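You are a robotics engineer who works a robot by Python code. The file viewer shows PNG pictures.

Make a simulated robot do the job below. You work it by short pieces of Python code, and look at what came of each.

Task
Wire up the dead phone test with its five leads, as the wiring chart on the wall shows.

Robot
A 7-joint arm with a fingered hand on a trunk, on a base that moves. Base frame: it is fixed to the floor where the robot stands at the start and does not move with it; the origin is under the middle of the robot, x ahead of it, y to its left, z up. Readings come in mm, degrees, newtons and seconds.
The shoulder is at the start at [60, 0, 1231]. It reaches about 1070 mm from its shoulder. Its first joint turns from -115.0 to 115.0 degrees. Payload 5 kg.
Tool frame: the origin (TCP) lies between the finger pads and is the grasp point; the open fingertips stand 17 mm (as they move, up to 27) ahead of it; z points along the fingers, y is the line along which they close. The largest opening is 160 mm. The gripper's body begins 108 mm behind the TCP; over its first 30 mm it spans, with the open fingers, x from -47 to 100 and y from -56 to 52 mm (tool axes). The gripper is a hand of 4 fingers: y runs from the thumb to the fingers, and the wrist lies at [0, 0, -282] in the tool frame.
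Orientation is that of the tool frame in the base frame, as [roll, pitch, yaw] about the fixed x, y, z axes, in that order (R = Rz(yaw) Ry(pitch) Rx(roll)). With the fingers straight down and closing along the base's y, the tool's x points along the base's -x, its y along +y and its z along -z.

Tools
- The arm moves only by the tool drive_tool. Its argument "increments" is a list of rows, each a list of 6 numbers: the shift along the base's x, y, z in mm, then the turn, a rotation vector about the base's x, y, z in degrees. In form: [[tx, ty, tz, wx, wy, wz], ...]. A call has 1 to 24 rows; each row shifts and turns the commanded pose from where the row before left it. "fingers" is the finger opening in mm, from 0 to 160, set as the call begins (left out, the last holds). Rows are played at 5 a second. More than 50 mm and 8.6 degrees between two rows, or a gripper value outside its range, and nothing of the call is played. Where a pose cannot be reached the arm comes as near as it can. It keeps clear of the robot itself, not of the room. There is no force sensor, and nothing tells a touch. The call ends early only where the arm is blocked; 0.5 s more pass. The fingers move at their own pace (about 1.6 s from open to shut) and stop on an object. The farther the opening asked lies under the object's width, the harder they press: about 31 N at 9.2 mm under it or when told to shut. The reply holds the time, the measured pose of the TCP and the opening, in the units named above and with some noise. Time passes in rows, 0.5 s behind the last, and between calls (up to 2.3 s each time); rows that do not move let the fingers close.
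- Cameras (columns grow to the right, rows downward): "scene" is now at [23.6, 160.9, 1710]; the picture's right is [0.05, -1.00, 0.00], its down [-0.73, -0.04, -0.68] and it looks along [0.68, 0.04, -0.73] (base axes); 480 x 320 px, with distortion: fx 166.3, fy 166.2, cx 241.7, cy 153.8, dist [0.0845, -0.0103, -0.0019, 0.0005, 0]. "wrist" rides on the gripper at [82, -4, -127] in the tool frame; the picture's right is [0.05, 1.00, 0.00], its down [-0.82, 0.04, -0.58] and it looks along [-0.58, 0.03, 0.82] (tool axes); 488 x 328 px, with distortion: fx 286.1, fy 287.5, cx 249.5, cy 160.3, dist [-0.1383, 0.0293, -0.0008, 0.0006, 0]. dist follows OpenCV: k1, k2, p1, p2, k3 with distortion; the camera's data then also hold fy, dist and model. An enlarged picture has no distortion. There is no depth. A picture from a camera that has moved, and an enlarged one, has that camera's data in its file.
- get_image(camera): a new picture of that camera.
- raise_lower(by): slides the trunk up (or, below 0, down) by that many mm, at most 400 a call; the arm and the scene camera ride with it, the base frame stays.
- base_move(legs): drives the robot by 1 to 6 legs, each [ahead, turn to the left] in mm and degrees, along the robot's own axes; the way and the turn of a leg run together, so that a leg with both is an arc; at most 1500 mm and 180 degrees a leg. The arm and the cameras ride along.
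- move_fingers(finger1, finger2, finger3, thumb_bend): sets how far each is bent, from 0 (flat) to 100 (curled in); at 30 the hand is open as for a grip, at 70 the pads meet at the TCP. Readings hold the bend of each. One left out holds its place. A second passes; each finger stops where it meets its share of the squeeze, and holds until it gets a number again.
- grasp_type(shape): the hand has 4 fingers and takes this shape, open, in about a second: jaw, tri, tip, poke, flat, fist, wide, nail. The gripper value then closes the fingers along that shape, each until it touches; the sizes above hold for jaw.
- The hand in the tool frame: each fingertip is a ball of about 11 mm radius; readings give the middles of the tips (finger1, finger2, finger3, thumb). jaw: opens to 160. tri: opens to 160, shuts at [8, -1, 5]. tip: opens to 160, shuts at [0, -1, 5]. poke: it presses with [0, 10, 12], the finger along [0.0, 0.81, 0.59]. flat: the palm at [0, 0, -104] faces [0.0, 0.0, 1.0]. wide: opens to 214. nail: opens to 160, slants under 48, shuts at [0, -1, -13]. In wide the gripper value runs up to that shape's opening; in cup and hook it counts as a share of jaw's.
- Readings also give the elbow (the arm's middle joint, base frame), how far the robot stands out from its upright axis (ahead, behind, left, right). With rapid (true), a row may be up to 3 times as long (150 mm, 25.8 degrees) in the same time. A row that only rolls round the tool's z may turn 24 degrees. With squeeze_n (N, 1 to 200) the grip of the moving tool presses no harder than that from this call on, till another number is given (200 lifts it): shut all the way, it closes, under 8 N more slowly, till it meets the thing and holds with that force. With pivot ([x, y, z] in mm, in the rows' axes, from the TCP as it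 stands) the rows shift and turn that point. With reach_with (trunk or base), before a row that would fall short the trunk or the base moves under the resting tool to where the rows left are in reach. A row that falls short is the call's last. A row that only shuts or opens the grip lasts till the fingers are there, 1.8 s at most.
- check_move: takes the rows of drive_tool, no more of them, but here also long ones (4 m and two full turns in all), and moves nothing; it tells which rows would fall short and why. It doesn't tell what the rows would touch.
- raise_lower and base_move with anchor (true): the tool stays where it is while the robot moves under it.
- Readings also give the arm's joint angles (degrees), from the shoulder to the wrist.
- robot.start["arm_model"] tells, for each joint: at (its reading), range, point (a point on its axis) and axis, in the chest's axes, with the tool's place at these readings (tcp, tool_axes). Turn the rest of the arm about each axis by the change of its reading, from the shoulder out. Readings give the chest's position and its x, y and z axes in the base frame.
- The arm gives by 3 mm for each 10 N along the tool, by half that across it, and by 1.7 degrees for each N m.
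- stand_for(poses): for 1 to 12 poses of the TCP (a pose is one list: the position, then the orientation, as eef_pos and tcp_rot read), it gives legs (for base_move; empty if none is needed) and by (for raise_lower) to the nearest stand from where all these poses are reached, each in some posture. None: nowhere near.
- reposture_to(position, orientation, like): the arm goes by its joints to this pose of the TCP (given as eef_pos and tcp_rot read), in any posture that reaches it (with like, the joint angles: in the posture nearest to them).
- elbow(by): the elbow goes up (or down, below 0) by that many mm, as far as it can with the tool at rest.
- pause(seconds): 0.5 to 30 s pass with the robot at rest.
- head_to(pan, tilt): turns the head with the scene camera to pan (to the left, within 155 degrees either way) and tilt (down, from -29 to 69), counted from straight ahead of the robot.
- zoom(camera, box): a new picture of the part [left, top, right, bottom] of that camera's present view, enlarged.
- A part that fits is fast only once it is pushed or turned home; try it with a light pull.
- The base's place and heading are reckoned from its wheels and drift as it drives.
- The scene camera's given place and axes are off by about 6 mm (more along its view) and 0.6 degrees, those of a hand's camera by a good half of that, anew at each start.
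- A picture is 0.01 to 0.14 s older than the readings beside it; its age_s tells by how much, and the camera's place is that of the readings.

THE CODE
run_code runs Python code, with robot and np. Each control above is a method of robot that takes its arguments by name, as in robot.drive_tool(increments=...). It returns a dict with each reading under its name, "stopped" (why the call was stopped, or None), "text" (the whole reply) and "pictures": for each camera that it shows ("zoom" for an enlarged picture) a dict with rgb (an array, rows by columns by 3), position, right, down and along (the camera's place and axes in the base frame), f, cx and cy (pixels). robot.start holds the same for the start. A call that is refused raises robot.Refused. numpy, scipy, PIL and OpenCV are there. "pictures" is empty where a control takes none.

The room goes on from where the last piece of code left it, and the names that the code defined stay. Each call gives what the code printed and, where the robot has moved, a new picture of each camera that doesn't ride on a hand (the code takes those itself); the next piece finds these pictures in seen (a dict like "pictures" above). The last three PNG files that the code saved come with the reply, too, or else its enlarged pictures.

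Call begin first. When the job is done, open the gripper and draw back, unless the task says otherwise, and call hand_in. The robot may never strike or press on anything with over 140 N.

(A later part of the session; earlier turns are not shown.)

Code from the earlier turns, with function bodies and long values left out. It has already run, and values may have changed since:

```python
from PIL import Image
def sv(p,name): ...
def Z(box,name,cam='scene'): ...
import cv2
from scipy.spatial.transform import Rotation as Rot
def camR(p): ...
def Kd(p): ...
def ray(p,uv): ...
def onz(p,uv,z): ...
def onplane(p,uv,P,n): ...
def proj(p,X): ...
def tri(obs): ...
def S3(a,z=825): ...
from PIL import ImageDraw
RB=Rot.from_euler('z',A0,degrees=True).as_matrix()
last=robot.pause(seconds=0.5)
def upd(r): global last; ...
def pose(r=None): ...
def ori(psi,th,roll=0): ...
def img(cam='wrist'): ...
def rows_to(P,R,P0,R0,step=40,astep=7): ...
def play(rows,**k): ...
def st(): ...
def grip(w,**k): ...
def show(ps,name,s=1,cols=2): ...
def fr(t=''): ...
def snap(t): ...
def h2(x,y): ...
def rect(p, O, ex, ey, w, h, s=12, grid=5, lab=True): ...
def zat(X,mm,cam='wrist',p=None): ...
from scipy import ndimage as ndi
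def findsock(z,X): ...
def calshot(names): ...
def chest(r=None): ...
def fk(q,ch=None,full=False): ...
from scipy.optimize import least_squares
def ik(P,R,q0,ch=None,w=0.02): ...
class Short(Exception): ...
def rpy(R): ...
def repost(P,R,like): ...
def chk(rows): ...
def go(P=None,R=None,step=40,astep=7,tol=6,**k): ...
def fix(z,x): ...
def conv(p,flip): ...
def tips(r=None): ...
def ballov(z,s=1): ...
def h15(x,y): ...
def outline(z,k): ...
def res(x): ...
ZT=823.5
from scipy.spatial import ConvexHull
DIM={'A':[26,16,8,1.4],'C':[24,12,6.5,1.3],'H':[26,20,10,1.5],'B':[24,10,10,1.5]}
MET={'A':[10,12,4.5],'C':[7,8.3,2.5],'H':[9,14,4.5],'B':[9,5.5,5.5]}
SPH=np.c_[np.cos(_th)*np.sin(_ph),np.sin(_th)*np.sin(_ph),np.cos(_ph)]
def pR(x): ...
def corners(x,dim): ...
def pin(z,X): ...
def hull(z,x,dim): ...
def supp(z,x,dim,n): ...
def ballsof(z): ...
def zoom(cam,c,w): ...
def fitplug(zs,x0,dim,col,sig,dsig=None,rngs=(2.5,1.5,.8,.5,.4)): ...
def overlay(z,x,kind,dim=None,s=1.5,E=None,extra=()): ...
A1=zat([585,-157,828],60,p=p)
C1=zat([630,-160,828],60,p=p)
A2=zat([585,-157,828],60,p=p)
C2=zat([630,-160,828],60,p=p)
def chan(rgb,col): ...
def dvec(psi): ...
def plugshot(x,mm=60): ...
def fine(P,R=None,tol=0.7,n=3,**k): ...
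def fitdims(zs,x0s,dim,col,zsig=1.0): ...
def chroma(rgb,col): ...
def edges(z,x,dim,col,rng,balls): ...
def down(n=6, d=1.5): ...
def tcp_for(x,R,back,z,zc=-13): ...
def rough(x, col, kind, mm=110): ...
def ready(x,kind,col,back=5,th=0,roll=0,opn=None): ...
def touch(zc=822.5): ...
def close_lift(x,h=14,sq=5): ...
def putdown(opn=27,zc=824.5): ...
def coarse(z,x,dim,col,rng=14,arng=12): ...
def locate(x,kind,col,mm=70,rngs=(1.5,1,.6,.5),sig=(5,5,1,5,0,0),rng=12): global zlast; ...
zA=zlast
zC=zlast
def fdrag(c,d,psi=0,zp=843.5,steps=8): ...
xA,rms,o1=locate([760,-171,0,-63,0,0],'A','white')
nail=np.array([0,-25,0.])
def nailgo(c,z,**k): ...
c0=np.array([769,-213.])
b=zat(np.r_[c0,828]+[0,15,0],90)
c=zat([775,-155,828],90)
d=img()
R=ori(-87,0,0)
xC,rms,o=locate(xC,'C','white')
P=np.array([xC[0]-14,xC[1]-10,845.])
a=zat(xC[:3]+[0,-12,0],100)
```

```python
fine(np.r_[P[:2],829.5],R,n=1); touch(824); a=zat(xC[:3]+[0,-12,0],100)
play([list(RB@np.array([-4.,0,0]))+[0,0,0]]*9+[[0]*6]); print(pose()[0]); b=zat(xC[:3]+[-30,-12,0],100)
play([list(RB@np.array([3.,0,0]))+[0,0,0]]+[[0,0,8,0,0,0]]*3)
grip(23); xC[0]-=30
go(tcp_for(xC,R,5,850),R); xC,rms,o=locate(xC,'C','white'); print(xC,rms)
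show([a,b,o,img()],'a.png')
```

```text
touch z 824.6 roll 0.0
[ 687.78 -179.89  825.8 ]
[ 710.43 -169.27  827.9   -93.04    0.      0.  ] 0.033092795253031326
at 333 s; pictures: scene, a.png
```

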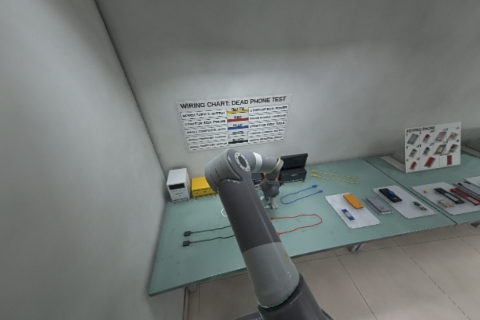

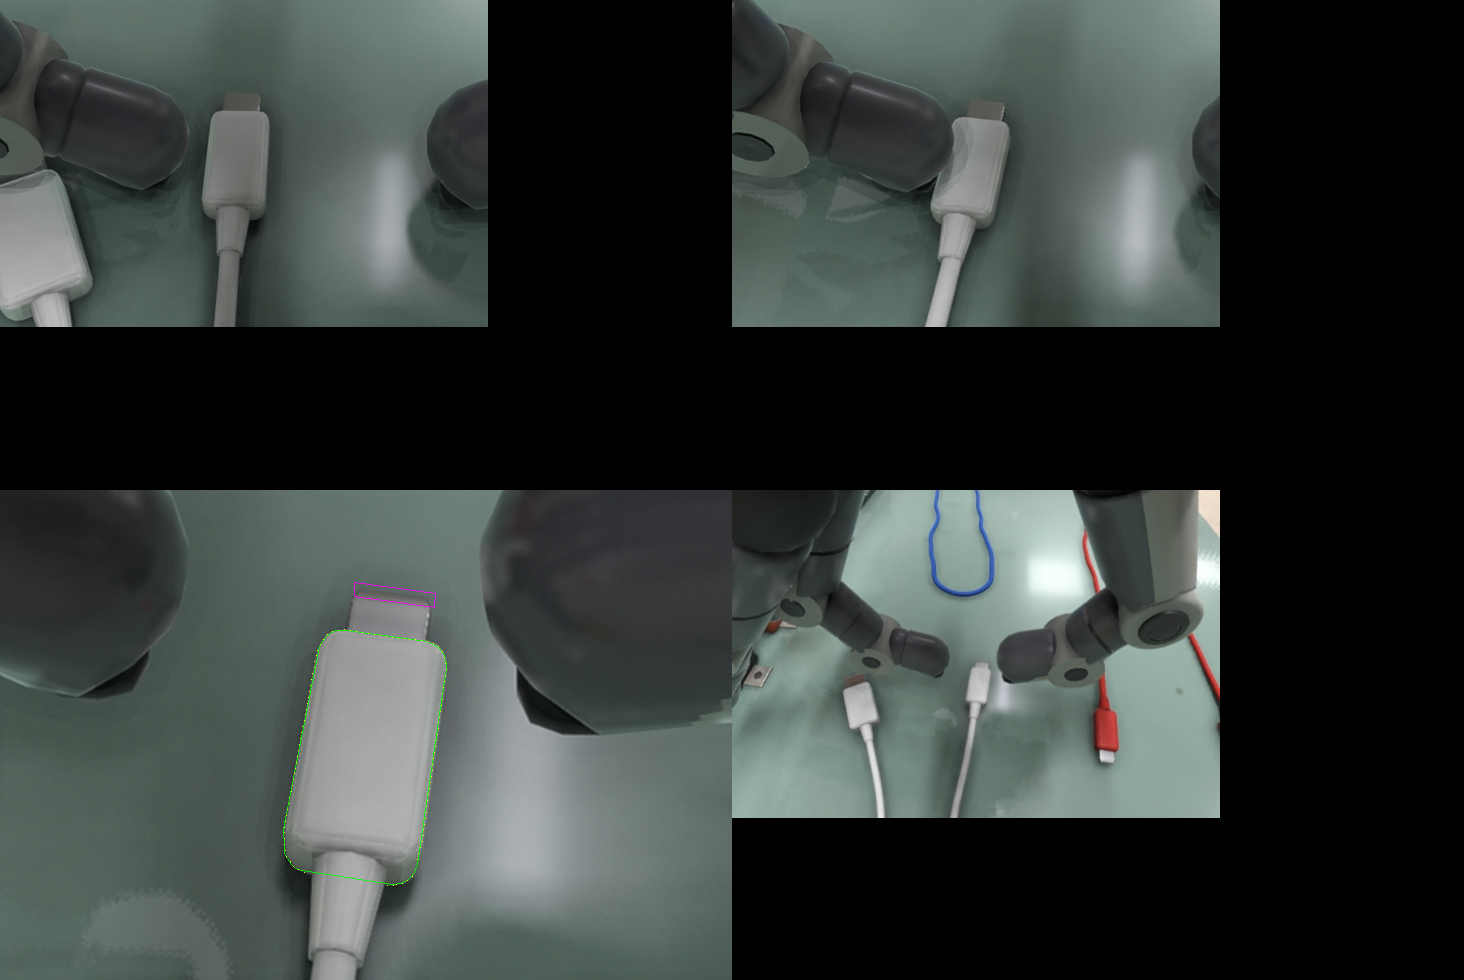

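```python
def firm():
    grip(0,squeeze_n=200); upd(robot.pause(seconds=0.7)); w=last['width']
    upd(robot.move_fingers(finger1=0,finger3=0)); upd(robot.pause(seconds=1)); fr('firm w=%.1f'%w)
def inhand(kind,col,x0=None,back=5):
    P,R=pose()
    if x0 is None:
        Rp=R@np.diag([-1,1,-1.]); e=Rot.from_matrix(Rp).as_euler('ZYX',degrees=True); x0=np.r_[P+R@[back,-1,-2.2],e[0],-e[1],e[2]]; rg=(2.5,1.5,1,.6,.4)
    else: rg=(1.5,1,.6,.4)
    p=img(); z=zat(x0[:3]+pR(x0)[:,0]*17,62,p=p)
    xh,_,rms,E=fitplug(z,x0,DIM[kind],col,[3,3,3,4,4,3],rngs=rg); P,R=z['pose']
    H=(R.T@(xh[:3]-P),R.T@pR(xh)); e=Rot.from_matrix(np.diag([-1,1,-1.])@H[1]).as_euler('ZYX',degrees=True)
    print('in hand rear',H[0],'tip',H[0]+H[1][:,0]*(DIM[kind][0]+MET[kind][0]),'yaw,pitch,roll',e*[1,-1,1],'rms %.3f'%rms)
    return xh,H,overlay(z,xh,kind,E=E[0]),z
def xfromH(H,PR=None):
    P,R=PR or pose(); e=Rot.from_matrix(R@H[1]).as_euler('ZYX',degrees=True); return np.r_[P+R@H[0],e[0],-e[1],e[2]]
x,o=ready(xC,'C','white',back=4)
touch(); g0=plugshot(x,70)
x,g1,g2=close_lift(x)
if last['width']>2.5: 
    xh,H,o0,_=inhand('C','white'); firm(); xh,H,o,_=inhand('C','white',xfromH(H))
show([overlay(g0,x,'C'),overlay(g1,x,'C'),overlay(g2,x,'C'),o],'a.png')
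```

```text
loc [ 710.72 -173.51  826.47  -93.08    0.      0.  ] 0.16047194014617788
loc [ 711.27 -172.59  827.49  -93.08    0.      0.  ] 0.12231225756168275
resid [-0.03  0.42 -0.8 ]
touch z 822.2 roll 0.1
shut nail 4.7 [[30.6, 107.2, -1.7], [0.2, 12.4, -11.9], [-30.4, 107.8, -2.6], [0.1, -16.5, -14.1]] [17.0, 74.0, 17.0, 59.0]
lift nail 4.7 [[29.5, 99.7, 2.5], [0.2, 12.4, -11.9], [-29.9, 100.5, 0.5], [0.1, -16.5, -14.1]] [23.0, 74.0, 23.0, 59.0]
in hand rear [ 6.15  0.31 -2.81] tip [-24.45  -4.17  -4.95] yaw,pitch,roll [-8.33  3.95 -0.48] rms 0.145
firm w=2.1 fingers 131.7 [[30.7, 125.9, -15.8], [-0.6, 11.4, -11.3], [-30.6, 125.2, -15.3], [0.7, -16.7, -13.6]] [0.0, 74.0, 1.0, 59.0]
in hand rear [ 1.14 -1.12  4.97] tip [-29.47  -5.71   3.33] yaw,pitch,roll [-8.52  3.03  1.35] rms 0.139
at 344 s; pictures: scene, a.png
```

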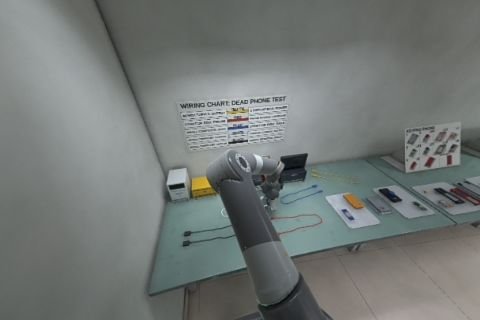

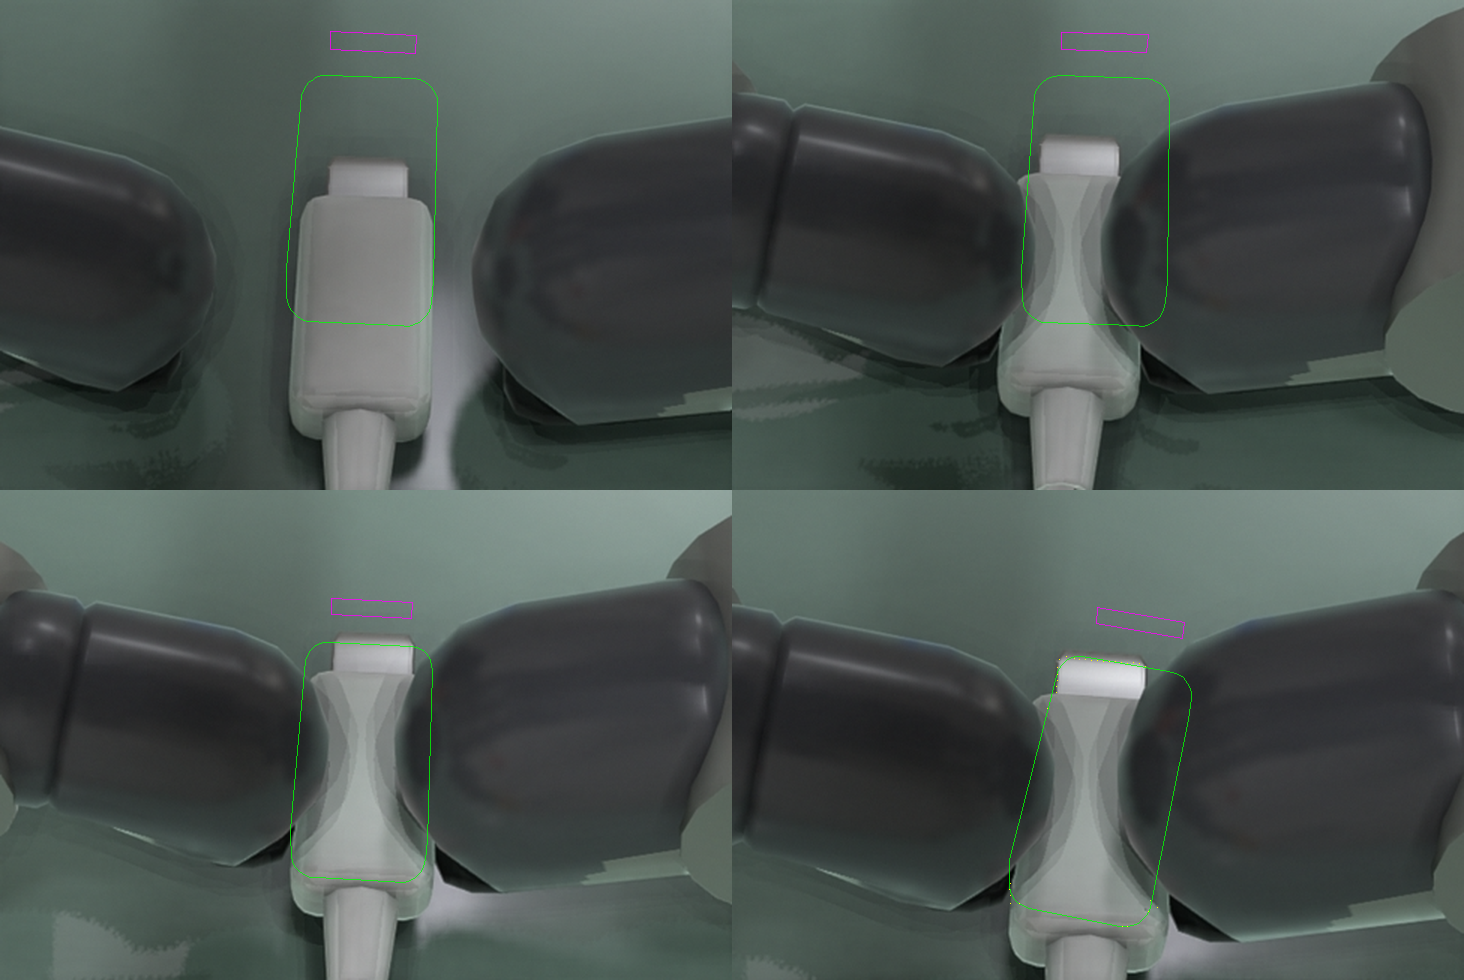

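```python
CH={'A':(1.9,.7,.75),'C':(1.9,.6,.55),'H':(1.9,.7,.75),'B':(1.5,.6,.6)}
_t=np.linspace(0,2*np.pi,24,endpoint=False)
def parts(kind,dim=None):
    L,W,T,r=DIM[kind] if dim is None else dim; l,w,t=MET[kind]; cl,cw,ct=CH[kind]
    ring=lambda a,d:np.c_[np.full(24,a),d/2*np.cos(_t),d/2*np.sin(_t)]
    c=np.array([[a,b,d] for a in (r,L-r) for b in (r-W/2,W/2-r) for d in (r-T/2,T/2-r)])
    body=(c[:,None]+r*SPH[None]).reshape(-1,3)
    box=lambda a,w,t:np.array([[a,b*w/2,d*t/2] for b in (-1,1) for d in (-1,1)])
    if kind=='B': met=np.vstack([ring(L-1,w),ring(L+l-cl,w),ring(L+l,w-2*cw)])
    else: met=np.vstack([box(L-1,w,t),box(L+l-cl,w,t),box(L+l,w-2*cw,t-2*ct)])
    return [body,met,np.vstack([ring(0,REL[0]),ring(-REL[2],REL[1])])]
REL=[6.7,4.9,8.8]
def sample(uv,ds):
    h=ConvexHull(uv); q=uv[h.vertices]; q=np.vstack([q,q[:1]]); s=np.r_[0,np.cumsum(np.linalg.norm(np.diff(q,axis=0),axis=1))]
    t=np.arange(0,s[-1],ds); f=lambda t:np.c_[np.interp(t%s[-1],s,q[:,0]),np.interp(t%s[-1],s,q[:,1])]
    p=f(t); tg=f(t+1)-f(t-1); n=np.c_[tg[:,1],-tg[:,0]]; n/=np.linalg.norm(n,axis=1)[:,None]+1e-9
    if np.mean(np.sum(n*(p-p.mean(0)),1))<0: n=-n
    return p,n,h.equations
def vis(z,x,PT,ds=3.,balls=True):
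    Rp=pR(x); S=[sample(pin(z,x[:3]+P@Rp.T),ds) for P in PT]; sc=z['f']/((x[:3]-z['position'])@z['along'])
    ins=lambda p,eq,m:(p@eq[:,:2].T+eq[:,2]).max(1)<m
    behind=(z['position']-x[:3])@Rp[:,0]<10
    H,W=z['rgb'].shape[:2]; out=[]
    for i,(p,n,eq) in enumerate(S):
        ok=(p[:,0]>4)&(p[:,0]<W-5)&(p[:,1]>4)&(p[:,1]<H-5)
        if i==0:
            ok&=~ins(p,S[2][2],.5*sc)
            if not behind: ok&=~ins(p,S[1][2],.3*sc)
        else: ok&=~ins(p,S[0][2],.3*sc)
        if i==2:
            ax=pin(z,x[:3]-Rp[:,0]*9)-pin(z,x[:3]); ax/=np.linalg.norm(ax); ok&=n@ax<0.4
        if balls and z['cam']=='wrist':
            for Xb,r in ballsof(z): ok&=np.linalg.norm(p-pin(z,Xb),axis=1)>(r+0.9)*z['f']/((Xb-z['position'])@z['along'])
        out.append((p[ok],n[ok]))
    return out,sc
def feat(z,col,sig=0.7):
    im=cv2.GaussianBlur(np.sqrt(z['rgb'].astype(np.float32))*12,(0,0),sig); R,G,B=im[...,0],im[...,1],im[...,2]
    return [(R+2*G+B)/4,3*(R-G),2*(B-G)]
def prof(F,p,n,rr):
    xy=p[:,None]+rr[None,:,None]*n[:,None]
    return xy,[np.gradient(ndi.gaussian_filter1d(ndi.map_coordinates(f,[xy[...,1],xy[...,0]],order=1,mode='nearest'),2,axis=1),axis=1) for f in F]
def edges2(z,x,PT,col,rng):
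    S,sc=vis(z,x,PT); F=feat(z,col); out=[]
    for i,(p,n) in enumerate(S):
        if len(p)==0: out.append((p,n)); continue
        rr=np.arange(-rng*sc,rng*sc,.25); xy,D=prof(F,p,n,rr); m=np.sqrt(sum(d*d for d in D))
        if i!=1 and col in('red','blue','yellow'):
            c=np.maximum(-prof([chroma(z['rgb'],col)],p,n,rr)[1][0],0); c=ndi.maximum_filter1d(c,13,axis=1); m=m*c/(c.max(1,keepdims=True)+1e-6)
        if i!=1 and col=='black': m=m*(D[0]>0)
        if i!=1 and col=='white': m=m*np.where(D[0]<0,1,.3)
        k=np.argmax(m*np.exp(-.5*(rr/(0.8*rng*sc))**2),1); st_=m[np.arange(len(p)),k]; g=(st_>0.25)&(k>1)&(k<len(rr)-2)
        out.append((xy[np.arange(len(p)),k][g],n[g]))
    return out,sc
def fit2(z,x0,kind,col,sig,rngs=(1.2,.8,.5,.4),dsig=(0,0,0,0),xp=None):
    y0=np.r_[x0,DIM[kind]].astype(float); sg=np.r_[sig,dsig]; fr_=sg>0; y=y0.copy(); yp=y0.copy()
    if xp is not None: yp[:6]=xp
    for rg in rngs:
        PT=parts(kind,y[6:]); E,sc=edges2(z,y[:6],PT,col,rg)
        def res(v):
            w=y0.copy(); w[fr_]=v; Rp=pR(w); o=[(supp(z,w[:6],w[6:],E[0][1])-np.sum(E[0][0]*E[0][1],1))/sc]
            P2=parts(kind,w[6:]) if fr_[6:].any() else PT
            for i,wt in ((1,1.3),(2,.4)):
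                if len(E[i][0]): o.append(wt*((E[i][1]@pin(z,w[:3]+P2[i]@Rp.T).T).max(1)-np.sum(E[i][0]*E[i][1],1))/sc)
            return np.r_[np.concatenate(o),0.15*(v-yp[fr_])/sg[fr_]]
        s=least_squares(res,y[fr_],loss='soft_l1',f_scale=0.08*rg+0.03); y[fr_]=s.x
    return y[:6],y[6:],np.median(np.abs(s.fun[:-fr_.sum()])),E
def coarse2(z,x,kind,col,rng=12,arng=12,balls=True):
    F=feat(z,col,2.5); G=[np.gradient(f) for f in F]; lim=np.percentile(np.sqrt(sum(g[0]**2+g[1]**2 for g in G)),95); PT=parts(kind); best=(-1e9,x)
    D=np.array([[a,b,0] for a in np.arange(-rng,rng+.1,.5) for b in np.arange(-rng,rng+.1,.5)])
    for da in np.arange(-arng,arng+1,3):
        y=x.copy(); y[3]+=da; S,sc=vis(z,y,PT,7.,balls); p=np.vstack([s[0] for s in S]); n=np.vstack([s[1] for s in S]); c=y[:3]+pR(y)[:,0]*12
        xy=p[None]+(pin(z,c+D)-pin(z,c))[:,None]; ix=np.clip(xy[...,0].round().astype(int),0,F[0].shape[1]-1); iy=np.clip(xy[...,1].round().astype(int),0,F[0].shape[0]-1)
        v=np.sqrt(sum((g[1][iy,ix]*n[:,0]+g[0][iy,ix]*n[:,1])**2 for g in G)); s_=np.minimum(v,lim).mean(1); k=np.argmax(s_)
        if s_[k]>best[0]: y[:3]+=D[k]; best=(s_[k],y)
    return best[1]
def overlay(z,x,kind,dim=None,s=1.5,E=None,extra=()):
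    im=Image.fromarray(z['rgb']); im=im.resize((int(im.width*s),int(im.height*s)),Image.LANCZOS); dr=ImageDraw.Draw(im,'RGBA')
    f=lambda uv:[tuple((u+.5)*s-.5) for u in uv]
    for P,c in zip(parts(kind,dim),[(0,255,0,170),(255,0,255,170),(0,200,255,120)]):
        uv=pin(z,x[:3]+P@pR(x).T); q=uv[ConvexHull(uv).vertices]; dr.line(f(np.vstack([q,q[:1]])),fill=c)
    if E is not None:
        for e in E:
            for u in f(e[0]): dr.point(u,fill=(255,255,0,255))
    for X in extra: dr.line(f(pin(z,np.array(X))),fill=(0,255,255,200))
    return np.array(im)
def locate(x,kind,col,mm=75,rngs=(1,.7,.5),sig=(5,5,1,5,0,0),rng=10):
    x=np.array(x,float); x[2]=ZT+DIM[kind][2]/2; x[4:]=0
    z=plugshot(x,mm); x=coarse2(z,x,kind,col,rng); x1,_,rms,E=fit2(z,x,kind,col,list(sig),rngs=rngs)
    global zlast; zlast=z
    return x1,rms,overlay(z,x1,kind,E=E)
def inhand(kind,col,x0=None,back=5):
    P,R=pose(); first=x0 is None
    if first: x0=xfromH((np.array([back,-1,-2.2]),np.diag([-1,1,-1.])))
    p=img(); z=zat(x0[:3]+pR(x0)[:,0]*14,70,p=p)
    if first: x0=coarse2(z,x0,kind,col,5,6)
    xh,_,rms,E=fit2(z,x0,kind,col,[2,2,2,4,3,2]); P,R=z['pose']
    H=(R.T@(xh[:3]-P),R.T@pR(xh)); e=Rot.from_matrix(np.diag([-1,1,-1.])@H[1]).as_euler('ZYX',degrees=True)
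    print('in hand rear',H[0],'tip',H[0]+H[1][:,0]*(DIM[kind][0]+MET[kind][0]),'yaw,pitch,roll',e*[1,-1,1],'rms %.3f'%rms)
    return xh,H,overlay(z,xh,kind,E=E),z
xh,H,o1,_=inhand('C','white',back=8)
o=[o1]
for z_,x_,k,c in ((g0,[711,-169,827.5,-93,0,0],'C','white'),(zA,[794.6,-184.4,828,-100,0,0],'A','white'),(zC,[747.3,-179.8,828,-99,0,0],'C','white'),(A1,[584.4,-169.5,828,85,0,0],'A','red'),(C1,[631.7,-171,827.8,85,0,0],'C','red')):
    x_=coarse2(z_,np.array(x_,float),k,c,6); y,d,rms,E=fit2(z_,x_,k,c,[5,5,5,5,0,0],dsig=(1,1,1,1)); print(y,d,rms); o.append(overlay(z_,y,k,d,E=E))
show(o,'a.png')
```

```text
in hand rear [10.72 -2.32 -3.63] tip [-20.26  -2.56  -2.54] yaw,pitch,roll [-0.45 -2.03  3.04] rms 0.026
[ 710.94 -171.51  819.94  -92.37    0.      0.  ] [25.85 13.5   8.83  2.81] 0.019448979601907872
[ 796.56 -184.23  826.54  -99.1     0.      0.  ] [27.89 17.09  8.91  2.63] 0.019621163390535143
[ 757.09 -178.51  809.57  -98.01    0.      0.  ] [27.42 14.78  8.04  3.41] 0.06561497837371649
[ 583.2  -166.13  818.53   85.45    0.      0.  ] [29.57 17.67  8.43  3.05] 0.04186683950809422
[ 632.23 -169.21  823.43   84.56    0.      0.  ] [24.82 12.8   8.23  2.43] 0.012357227855337348
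at 344 s; pictures: a.png
```

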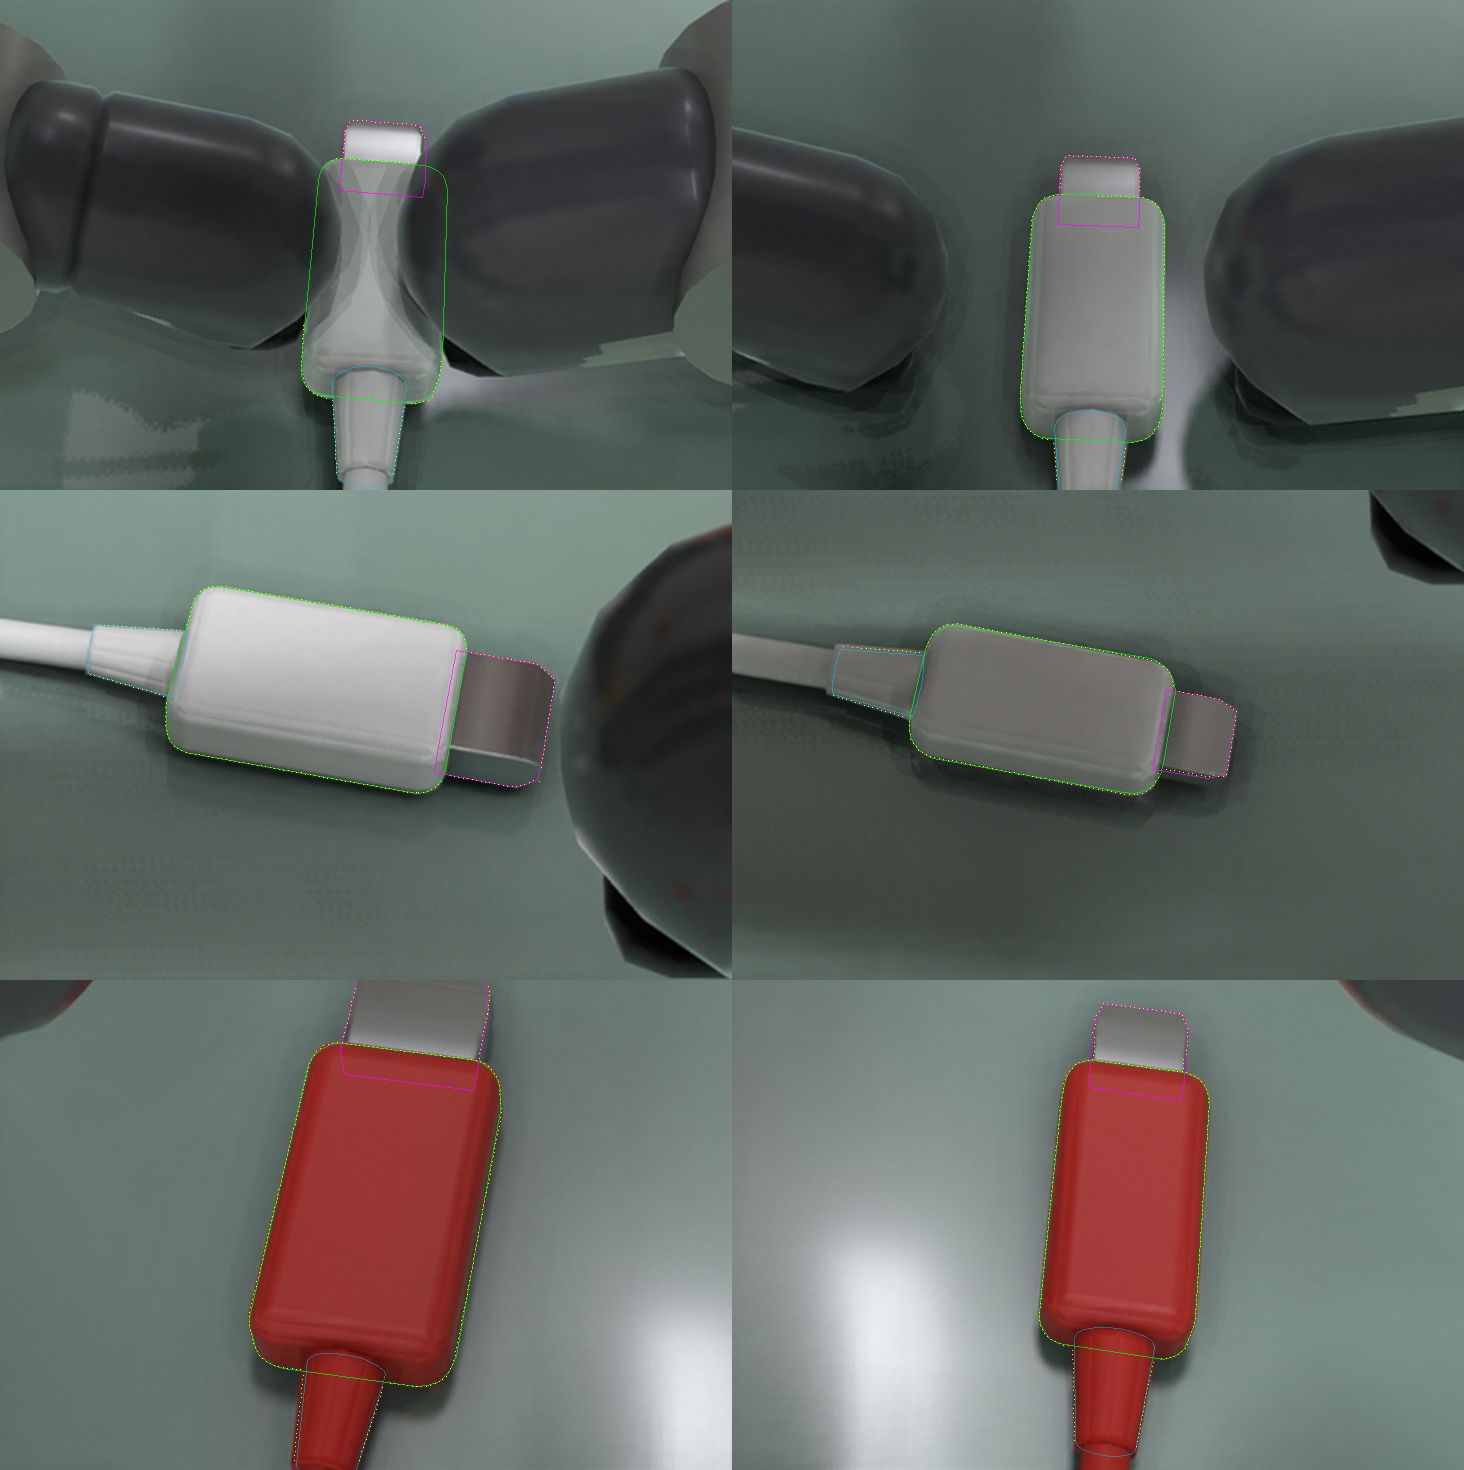

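```python
ZT=823.0
def calib(kind,views,zsig=1.0,freeT=True):
    global REL
    xs=[np.array(v[1],float) for v in views]
    for x_ in xs: x_[2]=ZT+DIM[kind][2]/2
    xs=[fit2(v[0],coarse2(v[0],x_,kind,v[2],5),kind,v[2],[5,5,0,5,0,0])[0] for v,x_ in zip(views,xs)]
    m0=np.r_[DIM[kind],MET[kind],CH[kind],REL]; ms=np.array([1,1,.5,.5,.5,.3,.15,.2,.15,.15,.4,.4,1.])
    def setm(m):
        global REL
        DIM[kind]=list(m[:4]); MET[kind]=list(m[4:7]); CH[kind]=tuple(m[7:10]); REL=list(m[10:13])
    m=m0.copy()
    for rg in (.8,.5,.4):
        setm(m); ES=[edges2(v[0],x_,parts(kind),v[2],rg) for v,x_ in zip(views,xs)]
        def res(u):
            setm(u[:13]); PT=parts(kind); o=[0.15*(u[:13]-m0)/ms]
            for j,(v,(E,sc)) in enumerate(zip(views,ES)):
                w=np.r_[u[13+4*j:17+4*j],0,0]; z=v[0]; Rp=pR(w)
                o.append((supp(z,w,DIM[kind],E[0][1])-np.sum(E[0][0]*E[0][1],1))/sc)
                for i in (1,2):
                    if len(E[i][0]): o.append(((E[i][1]@pin(z,w[:3]+PT[i]@Rp.T).T).max(1)-np.sum(E[i][0]*E[i][1],1))/sc)
                o.append(np.full(30,0.03*(w[2]-ZT-DIM[kind][2]/2)/zsig))
            return np.concatenate(o)
        s=least_squares(res,np.r_[m,np.concatenate([x_[:4] for x_ in xs])],loss='soft_l1',f_scale=.07); m=s.x[:13]; xs=[np.r_[s.x[13+4*j:17+4*j],0,0] for j in range(len(views))]
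    setm(m); print(kind,m,np.median(abs(s.fun))); print(np.array(xs)); return [overlay(v[0],x_,kind,E=E[0],s=1) for v,x_,E in zip(views,xs,ES)]
o=calib('A',[(zA,[794.6,-184.4,828,-100,0,0],'white'),(A1,[584.4,-169.5,828,85,0,0],'red'),(A2,[584.4,-172,828,85,0,0],'red')])
o+=calib('C',[(g0,[711,-168,827.5,-93,0,0],'white'),(C1,[631.7,-171,827.8,85,0,0],'red'),(C2,[631.3,-172,827.8,85,0,0],'red')])
show(o,'a.png',1,3)
go(pose()[0]+[15,-15,5],ori(-65,0),step=10,astep=5)
putdown(24,822); x=xfromH(H); x[2]=827
x,rms,o=locate(x,'C','white'); print(x,rms); show([o,img()],'b.png')
```

```text
A [27.77 16.81  9.19  2.67  8.94 11.5   4.97  2.08  0.53  1.51  6.82  5.31  9.11] 0.02836768655138673
[[ 795.7  -184.26  827.66  -99.13    0.      0.  ]
 [ 584.09 -168.87  826.35   84.85    0.      0.  ]
 [ 584.3  -172.02  827.9    85.65    0.      0.  ]]
C [24.59 12.66  7.91  2.52  6.61  7.88  2.45  1.88  0.57  0.86  6.74  5.02  8.75] 0.016890902234777388
[[ 711.1  -167.41  826.98  -92.39    0.      0.  ]
 [ 631.84 -170.59  826.85   84.51    0.      0.  ]
 [ 631.28 -172.51  826.97   84.33    0.      0.  ]]
touch z 824.0 roll -0.2
[ 722.14 -183.24  827.42  -66.48    0.      0.  ] 0.017030978031032738
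at 350 s; pictures: scene, a.png, b.png
```

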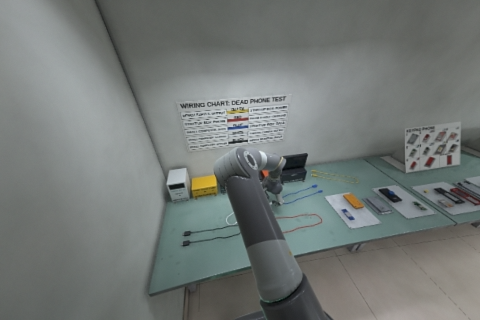

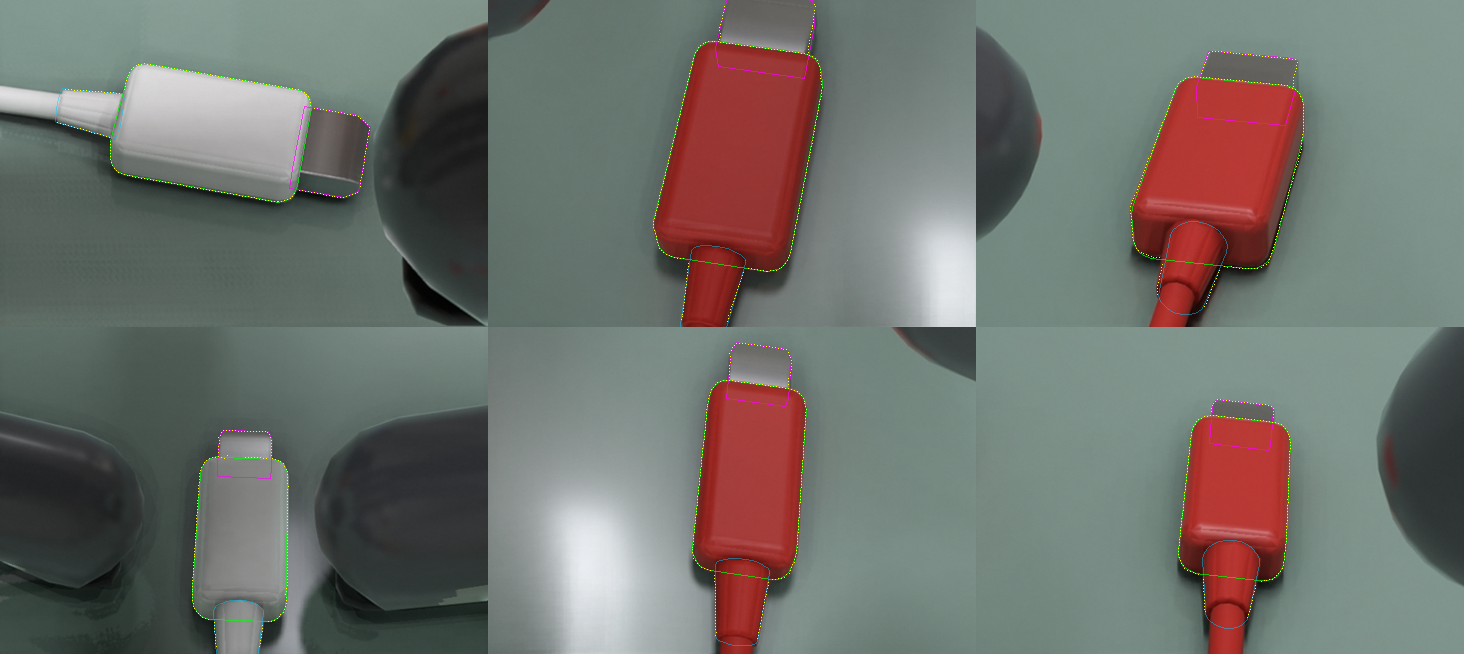

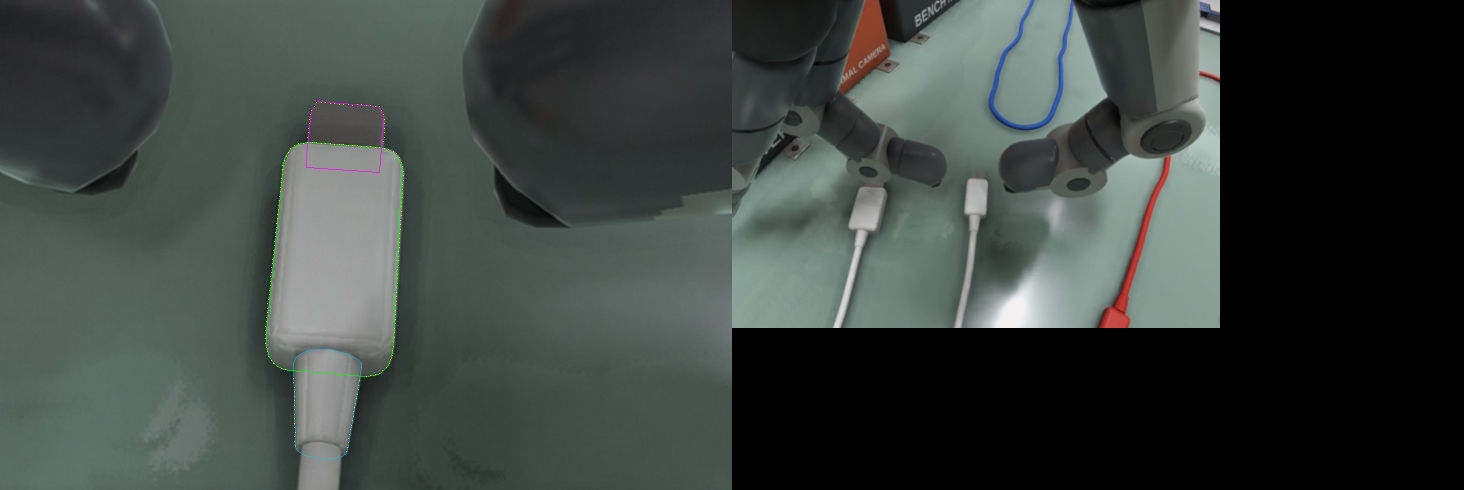

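```python
MET['A']=[8.95,11.6,4.5]; CH['A']=(2.0,.55,1.25); DIM['A']=[27.7,16.75,9.0,2.6]; REL=[6.78,5.1,8.8]
def pick(x,kind,col,back=4,zc=821.5,**k):
    x,o=ready(x,kind,col,back=back,**k)
    touch(zc); g0=plugshot(x,70); x0,_,rms,E=fit2(g0,coarse2(g0,x,kind,col,4,3),kind,col,[3,3,2,3,0,0]); P,R=pose(); print('before closing, rear in tool',R.T@(x0[:3]-P))
    x,g1,g2=close_lift(x)
    if last['width']<(DIM[kind][1]-10): print('MISSED?'); show([overlay(g0,x0,kind,E=E),g1,g2],'a.png'); return None
    xh,H,o0,_=inhand(kind,col,back=back+1); firm(); xh,H,o,_=inhand(kind,col,xfromH(H))
    show([overlay(g0,x0,kind,E=E),np.array(Image.fromarray(g1['rgb']).resize((732,490))),o0,o],'a.png'); return H
H=pick(x,'C','white',back=3)
```

```text
loc [ 721.68 -184.71  826.86  -66.96    0.      0.  ] 0.028629521447096625
loc [ 720.97 -185.64  827.7   -66.91    0.      0.  ] 0.025649857307634454
resid [ 0.53 -0.31 -0.3 ]
touch z 821.4 roll -0.1
before closing, rear in tool [ 2.97  0.27 -5.91]
shut nail 5.2 [[30.0, 111.9, -3.7], [-0.8, 12.0, -12.4], [-30.1, 108.6, -2.5], [-0.4, -16.7, -15.0]] [11.0, 74.0, 15.0, 59.0]
lift nail 5.2 [[30.3, 110.8, -3.5], [-0.8, 12.0, -12.4], [-29.8, 100.0, 1.6], [-0.4, -16.7, -15.0]] [12.0, 74.0, 23.0, 59.0]
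in hand rear [ 4.07 -0.18 -6.1 ] tip [-27.12  -0.16  -5.65] yaw,pitch,roll [ 0.04 -0.82  1.14] rms 0.020
firm w=2.2 fingers 130.2 [[30.2, 125.4, -15.3], [0.2, 12.7, -10.8], [-29.7, 127.0, -16.4], [0.0, -17.0, -13.5]] [0.0, 74.0, 0.0, 59.0]
in hand rear [ 4.4  -0.28 -5.7 ] tip [-26.8   -0.24  -5.2 ] yaw,pitch,roll [ 0.08 -0.93  3.6 ] rms 0.019
at 361 s; pictures: scene, a.png
```

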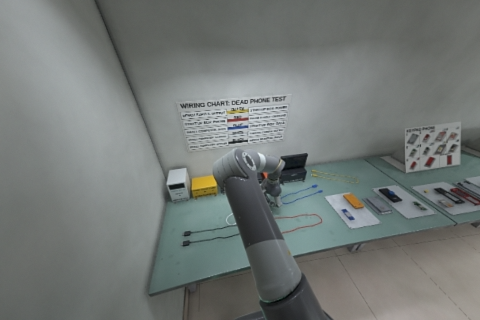

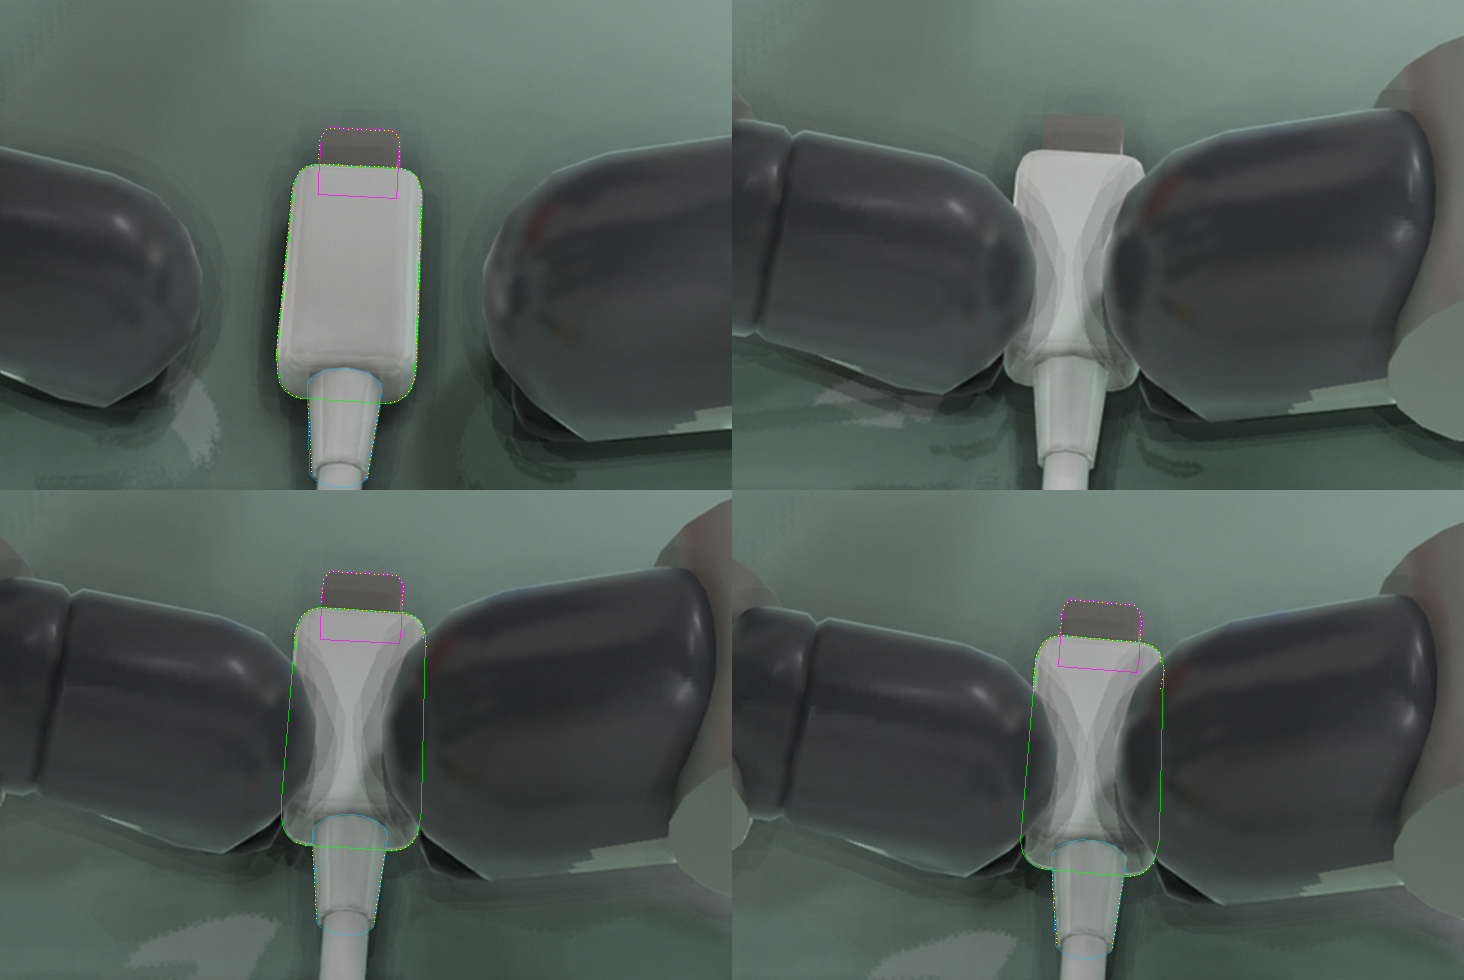

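```python
FR={'C':(10.85,5.2),'A':(14.55,6.95),'H':(16.7,6.95),'B':(7.95,7.85)}
def sockpts(kind,inset=0):
    w,h=FR[kind][0]/2-inset,FR[kind][1]/2-inset
    if kind=='B':
        t=np.linspace(0,2*np.pi,60,endpoint=False); n=np.c_[0*t,np.cos(t),np.sin(t)]; return n*w,n
    a=np.linspace(-w+.5,w-.5,24); b=np.linspace(-h+.5,h-.5,12)
    P=np.vstack([np.c_[0*a,a,0*a+h],np.c_[0*a,a,0*a-h],np.c_[0*b,0*b+w,b],np.c_[0*b,0*b-w,b]])
    N=np.vstack([np.tile([0,0,1.],(24,1)),np.tile([0,0,-1.],(24,1)),np.tile([0,1.,0],(12,1)),np.tile([0,-1.,0],(12,1))]); return P,N
def sockline(kind,S,inset=0):
    w,h=FR[kind][0]/2-inset,FR[kind][1]/2-inset
    if kind=='B': t=np.linspace(0,2*np.pi,40); return S+np.c_[0*t,w*np.cos(t),w*np.sin(t)]
    return S+np.array([[0,w,h],[0,-w,h],[0,-w,-h],[0,w,-h],[0,w,h]])
def fitsock(z,S0,kind,xplug=None,usig=2.,rng=6,inset=.68):
    S0=np.array(S0,float); Po,N=sockpts(kind); Pi,_=sockpts(kind,inset); P=np.vstack([Po,Pi]); N=np.vstack([N,N]); sg=np.r_[np.zeros(len(Po)),np.ones(len(Pi))]
    def nrm(S):
        p=pin(z,S+P); T=np.cross(N,[1,0,0]); t=pin(z,S+P+.1*T)-p; n=np.c_[t[:,1],-t[:,0]]; n/=np.linalg.norm(n,axis=1)[:,None]; n*=np.sign(np.sum(n*(pin(z,S+P+.1*N)-p),1))[:,None]; return p,n
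    sc=z['f']/((S0-z['position'])@z['along'])
    def okm(p):
        Hh,Ww=z['rgb'].shape[:2]; ok=(p[:,0]>4)&(p[:,0]<Ww-5)&(p[:,1]>4)&(p[:,1]<Hh-5)
        if xplug is not None:
            for Q in parts(kind)[:2]:
                eq=ConvexHull(pin(z,xplug[:3]+Q@pR(xplug).T)).equations; ok&=(p@eq[:,:2].T+eq[:,2]).max(1)>.5*sc
        for Xb,r in ballsof(z): ok&=np.linalg.norm(p-pin(z,Xb),axis=1)>(r+0.9)*z['f']/((Xb-z['position'])@z['along'])
        return ok
    S=S0.copy()
    if rng>0:
        F=feat(z,None,1.2); G=[np.gradient(f) for f in F]; p,n=nrm(S); best=-1
        D=np.array([[0,a,b] for a in np.arange(-rng,rng,.2) for b in np.arange(-rng,rng,.2)]); xy=p[None]+(pin(z,S+D)-pin(z,S))[:,None]
        ix=np.clip(xy[...,0].round().astype(int),0,F[0].shape[1]-1); iy=np.clip(xy[...,1].round().astype(int),0,F[0].shape[0]-1)
        d=[g[1][iy,ix]*n[:,0]+g[0][iy,ix]*n[:,1] for g in G]; v=np.where(sg>0,d[0],np.sqrt(sum(q*q for q in d)))
        v=np.clip(v,-5,5)*okm(xy.reshape(-1,2)).reshape(v.shape); S=S+D[np.argmax(v.mean(1))]
    F=feat(z,None,.6)
    for it in range(2):
        p,n=nrm(S); ok=okm(p); rr=np.arange(-.26*sc,.26*sc,.125); xy,D=prof(F,p,n,rr)
        m=np.where(sg[:,None]>0,D[0],np.sqrt(sum(q*q for q in D))); k=np.argmax(m,1); e=xy[np.arange(len(p)),k]; ok&=(k>0)&(k<len(rr)-1)
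        def res(v):
            Q=np.vstack([Po-N[:len(Po)]*v[3],Pi+N[:len(Po)]*v[3]])@Rot.from_euler('x',v[4],degrees=True).as_matrix().T
            return np.r_[(np.sum((pin(z,v[:3]+Q)-e)*n,1)/sc)[ok],0.1*(v[0]-S0[0])/usig,v[3],0.05*v[4]]
        s=least_squares(res,np.r_[S,0,0],loss='soft_l1',f_scale=.05); S=s.x[:3]
    return S,np.median(abs(s.fun[:-3])),int(ok.sum())
def tipof(x,kind): return x[:3]+pR(x)[:,0]*(DIM[kind][0]+MET[kind][0])
def handfor(tip,ypr,H,kind):
    Rp=pR(np.r_[0,0,0,ypr]); R=Rp@H[1].T; return np.array(tip)-R@(H[0]+H[1][:,0]*(DIM[kind][0]+MET[kind][0])),R
def look(S,kind,col,H,usig=2.,rng=6,sig=(.5,.5,.5,3,3,1),mm=75,verbose=True):
    p=img(); x0=xfromH(H); z=zat(x0[:3]+pR(x0)[:,0]*19,mm,p=p); x0=xfromH(H,z['pose'])
    x,_,rms,E=fit2(z,x0,kind,col,list(sig)); P,R=z['pose']; H2=(R.T@(x[:3]-P),R.T@pR(x))
    z2=zat(.5*(S+tipof(x,kind)),38,p=p); x2=xfromH(H2,z2['pose'])
    S2,r2,n=fitsock(z2,S,kind,x2,usig,rng); t=tipof(x2,kind)
    if verbose: print('TCP',P,'sock',S2,'n',n,'tip-sock',t-S2,'ypr',x[3:],'tip in hand',R.T@(tipof(x,kind)-P),'rms %.3f %.3f'%(rms,r2))
    return dict(S=S2,x=x2,H=H2,e=t-S2,z=z,z2=z2,o=[overlay(z,x,kind,E=E),overlay(z2,x2,kind,extra=[sockline(kind,S2)])])
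kind,col='C','white'; S=np.array([868,-254,866.]); ypr=[8,0,1.5]
P,R=handfor(S+[-60,-8,0],ypr,H,kind)
go(pose()[0]+[0,-20,40],step=15); go(P-[30,0,0],R,step=15,astep=6); go(P,R,step=15); st()
P,R=handfor(S+[-10,-1.4,0],ypr,H,kind); go(P,R,step=10); fine(P,R,n=1)
L=look(S,kind,col,H); show(L['o']+[img()],'a.png')
```

```text
P [ 780.96 -264.74  859.3 ] z [ 0.02 -0.03 -1.  ] y [-0.14  0.99 -0.03] w 130.2 q [-5.1, 58.0, -41.2, 78.0, -121.6, -66.9, 56.6] elb [ 502.12  -29.29 1317.9 ] chest [  97.55  -33.4  1137.  ]
TCP [ 831.33 -258.42  860.5 ] sock [ 867.51 -253.31  866.95] n 144 tip-sock [-9.67 -2.48 -0.86] ypr [ 6.42 -0.24 -1.83] tip in hand [-26.71  -1.31  -5.09] rms 0.074 0.047
at 368 s; pictures: scene, a.png
```

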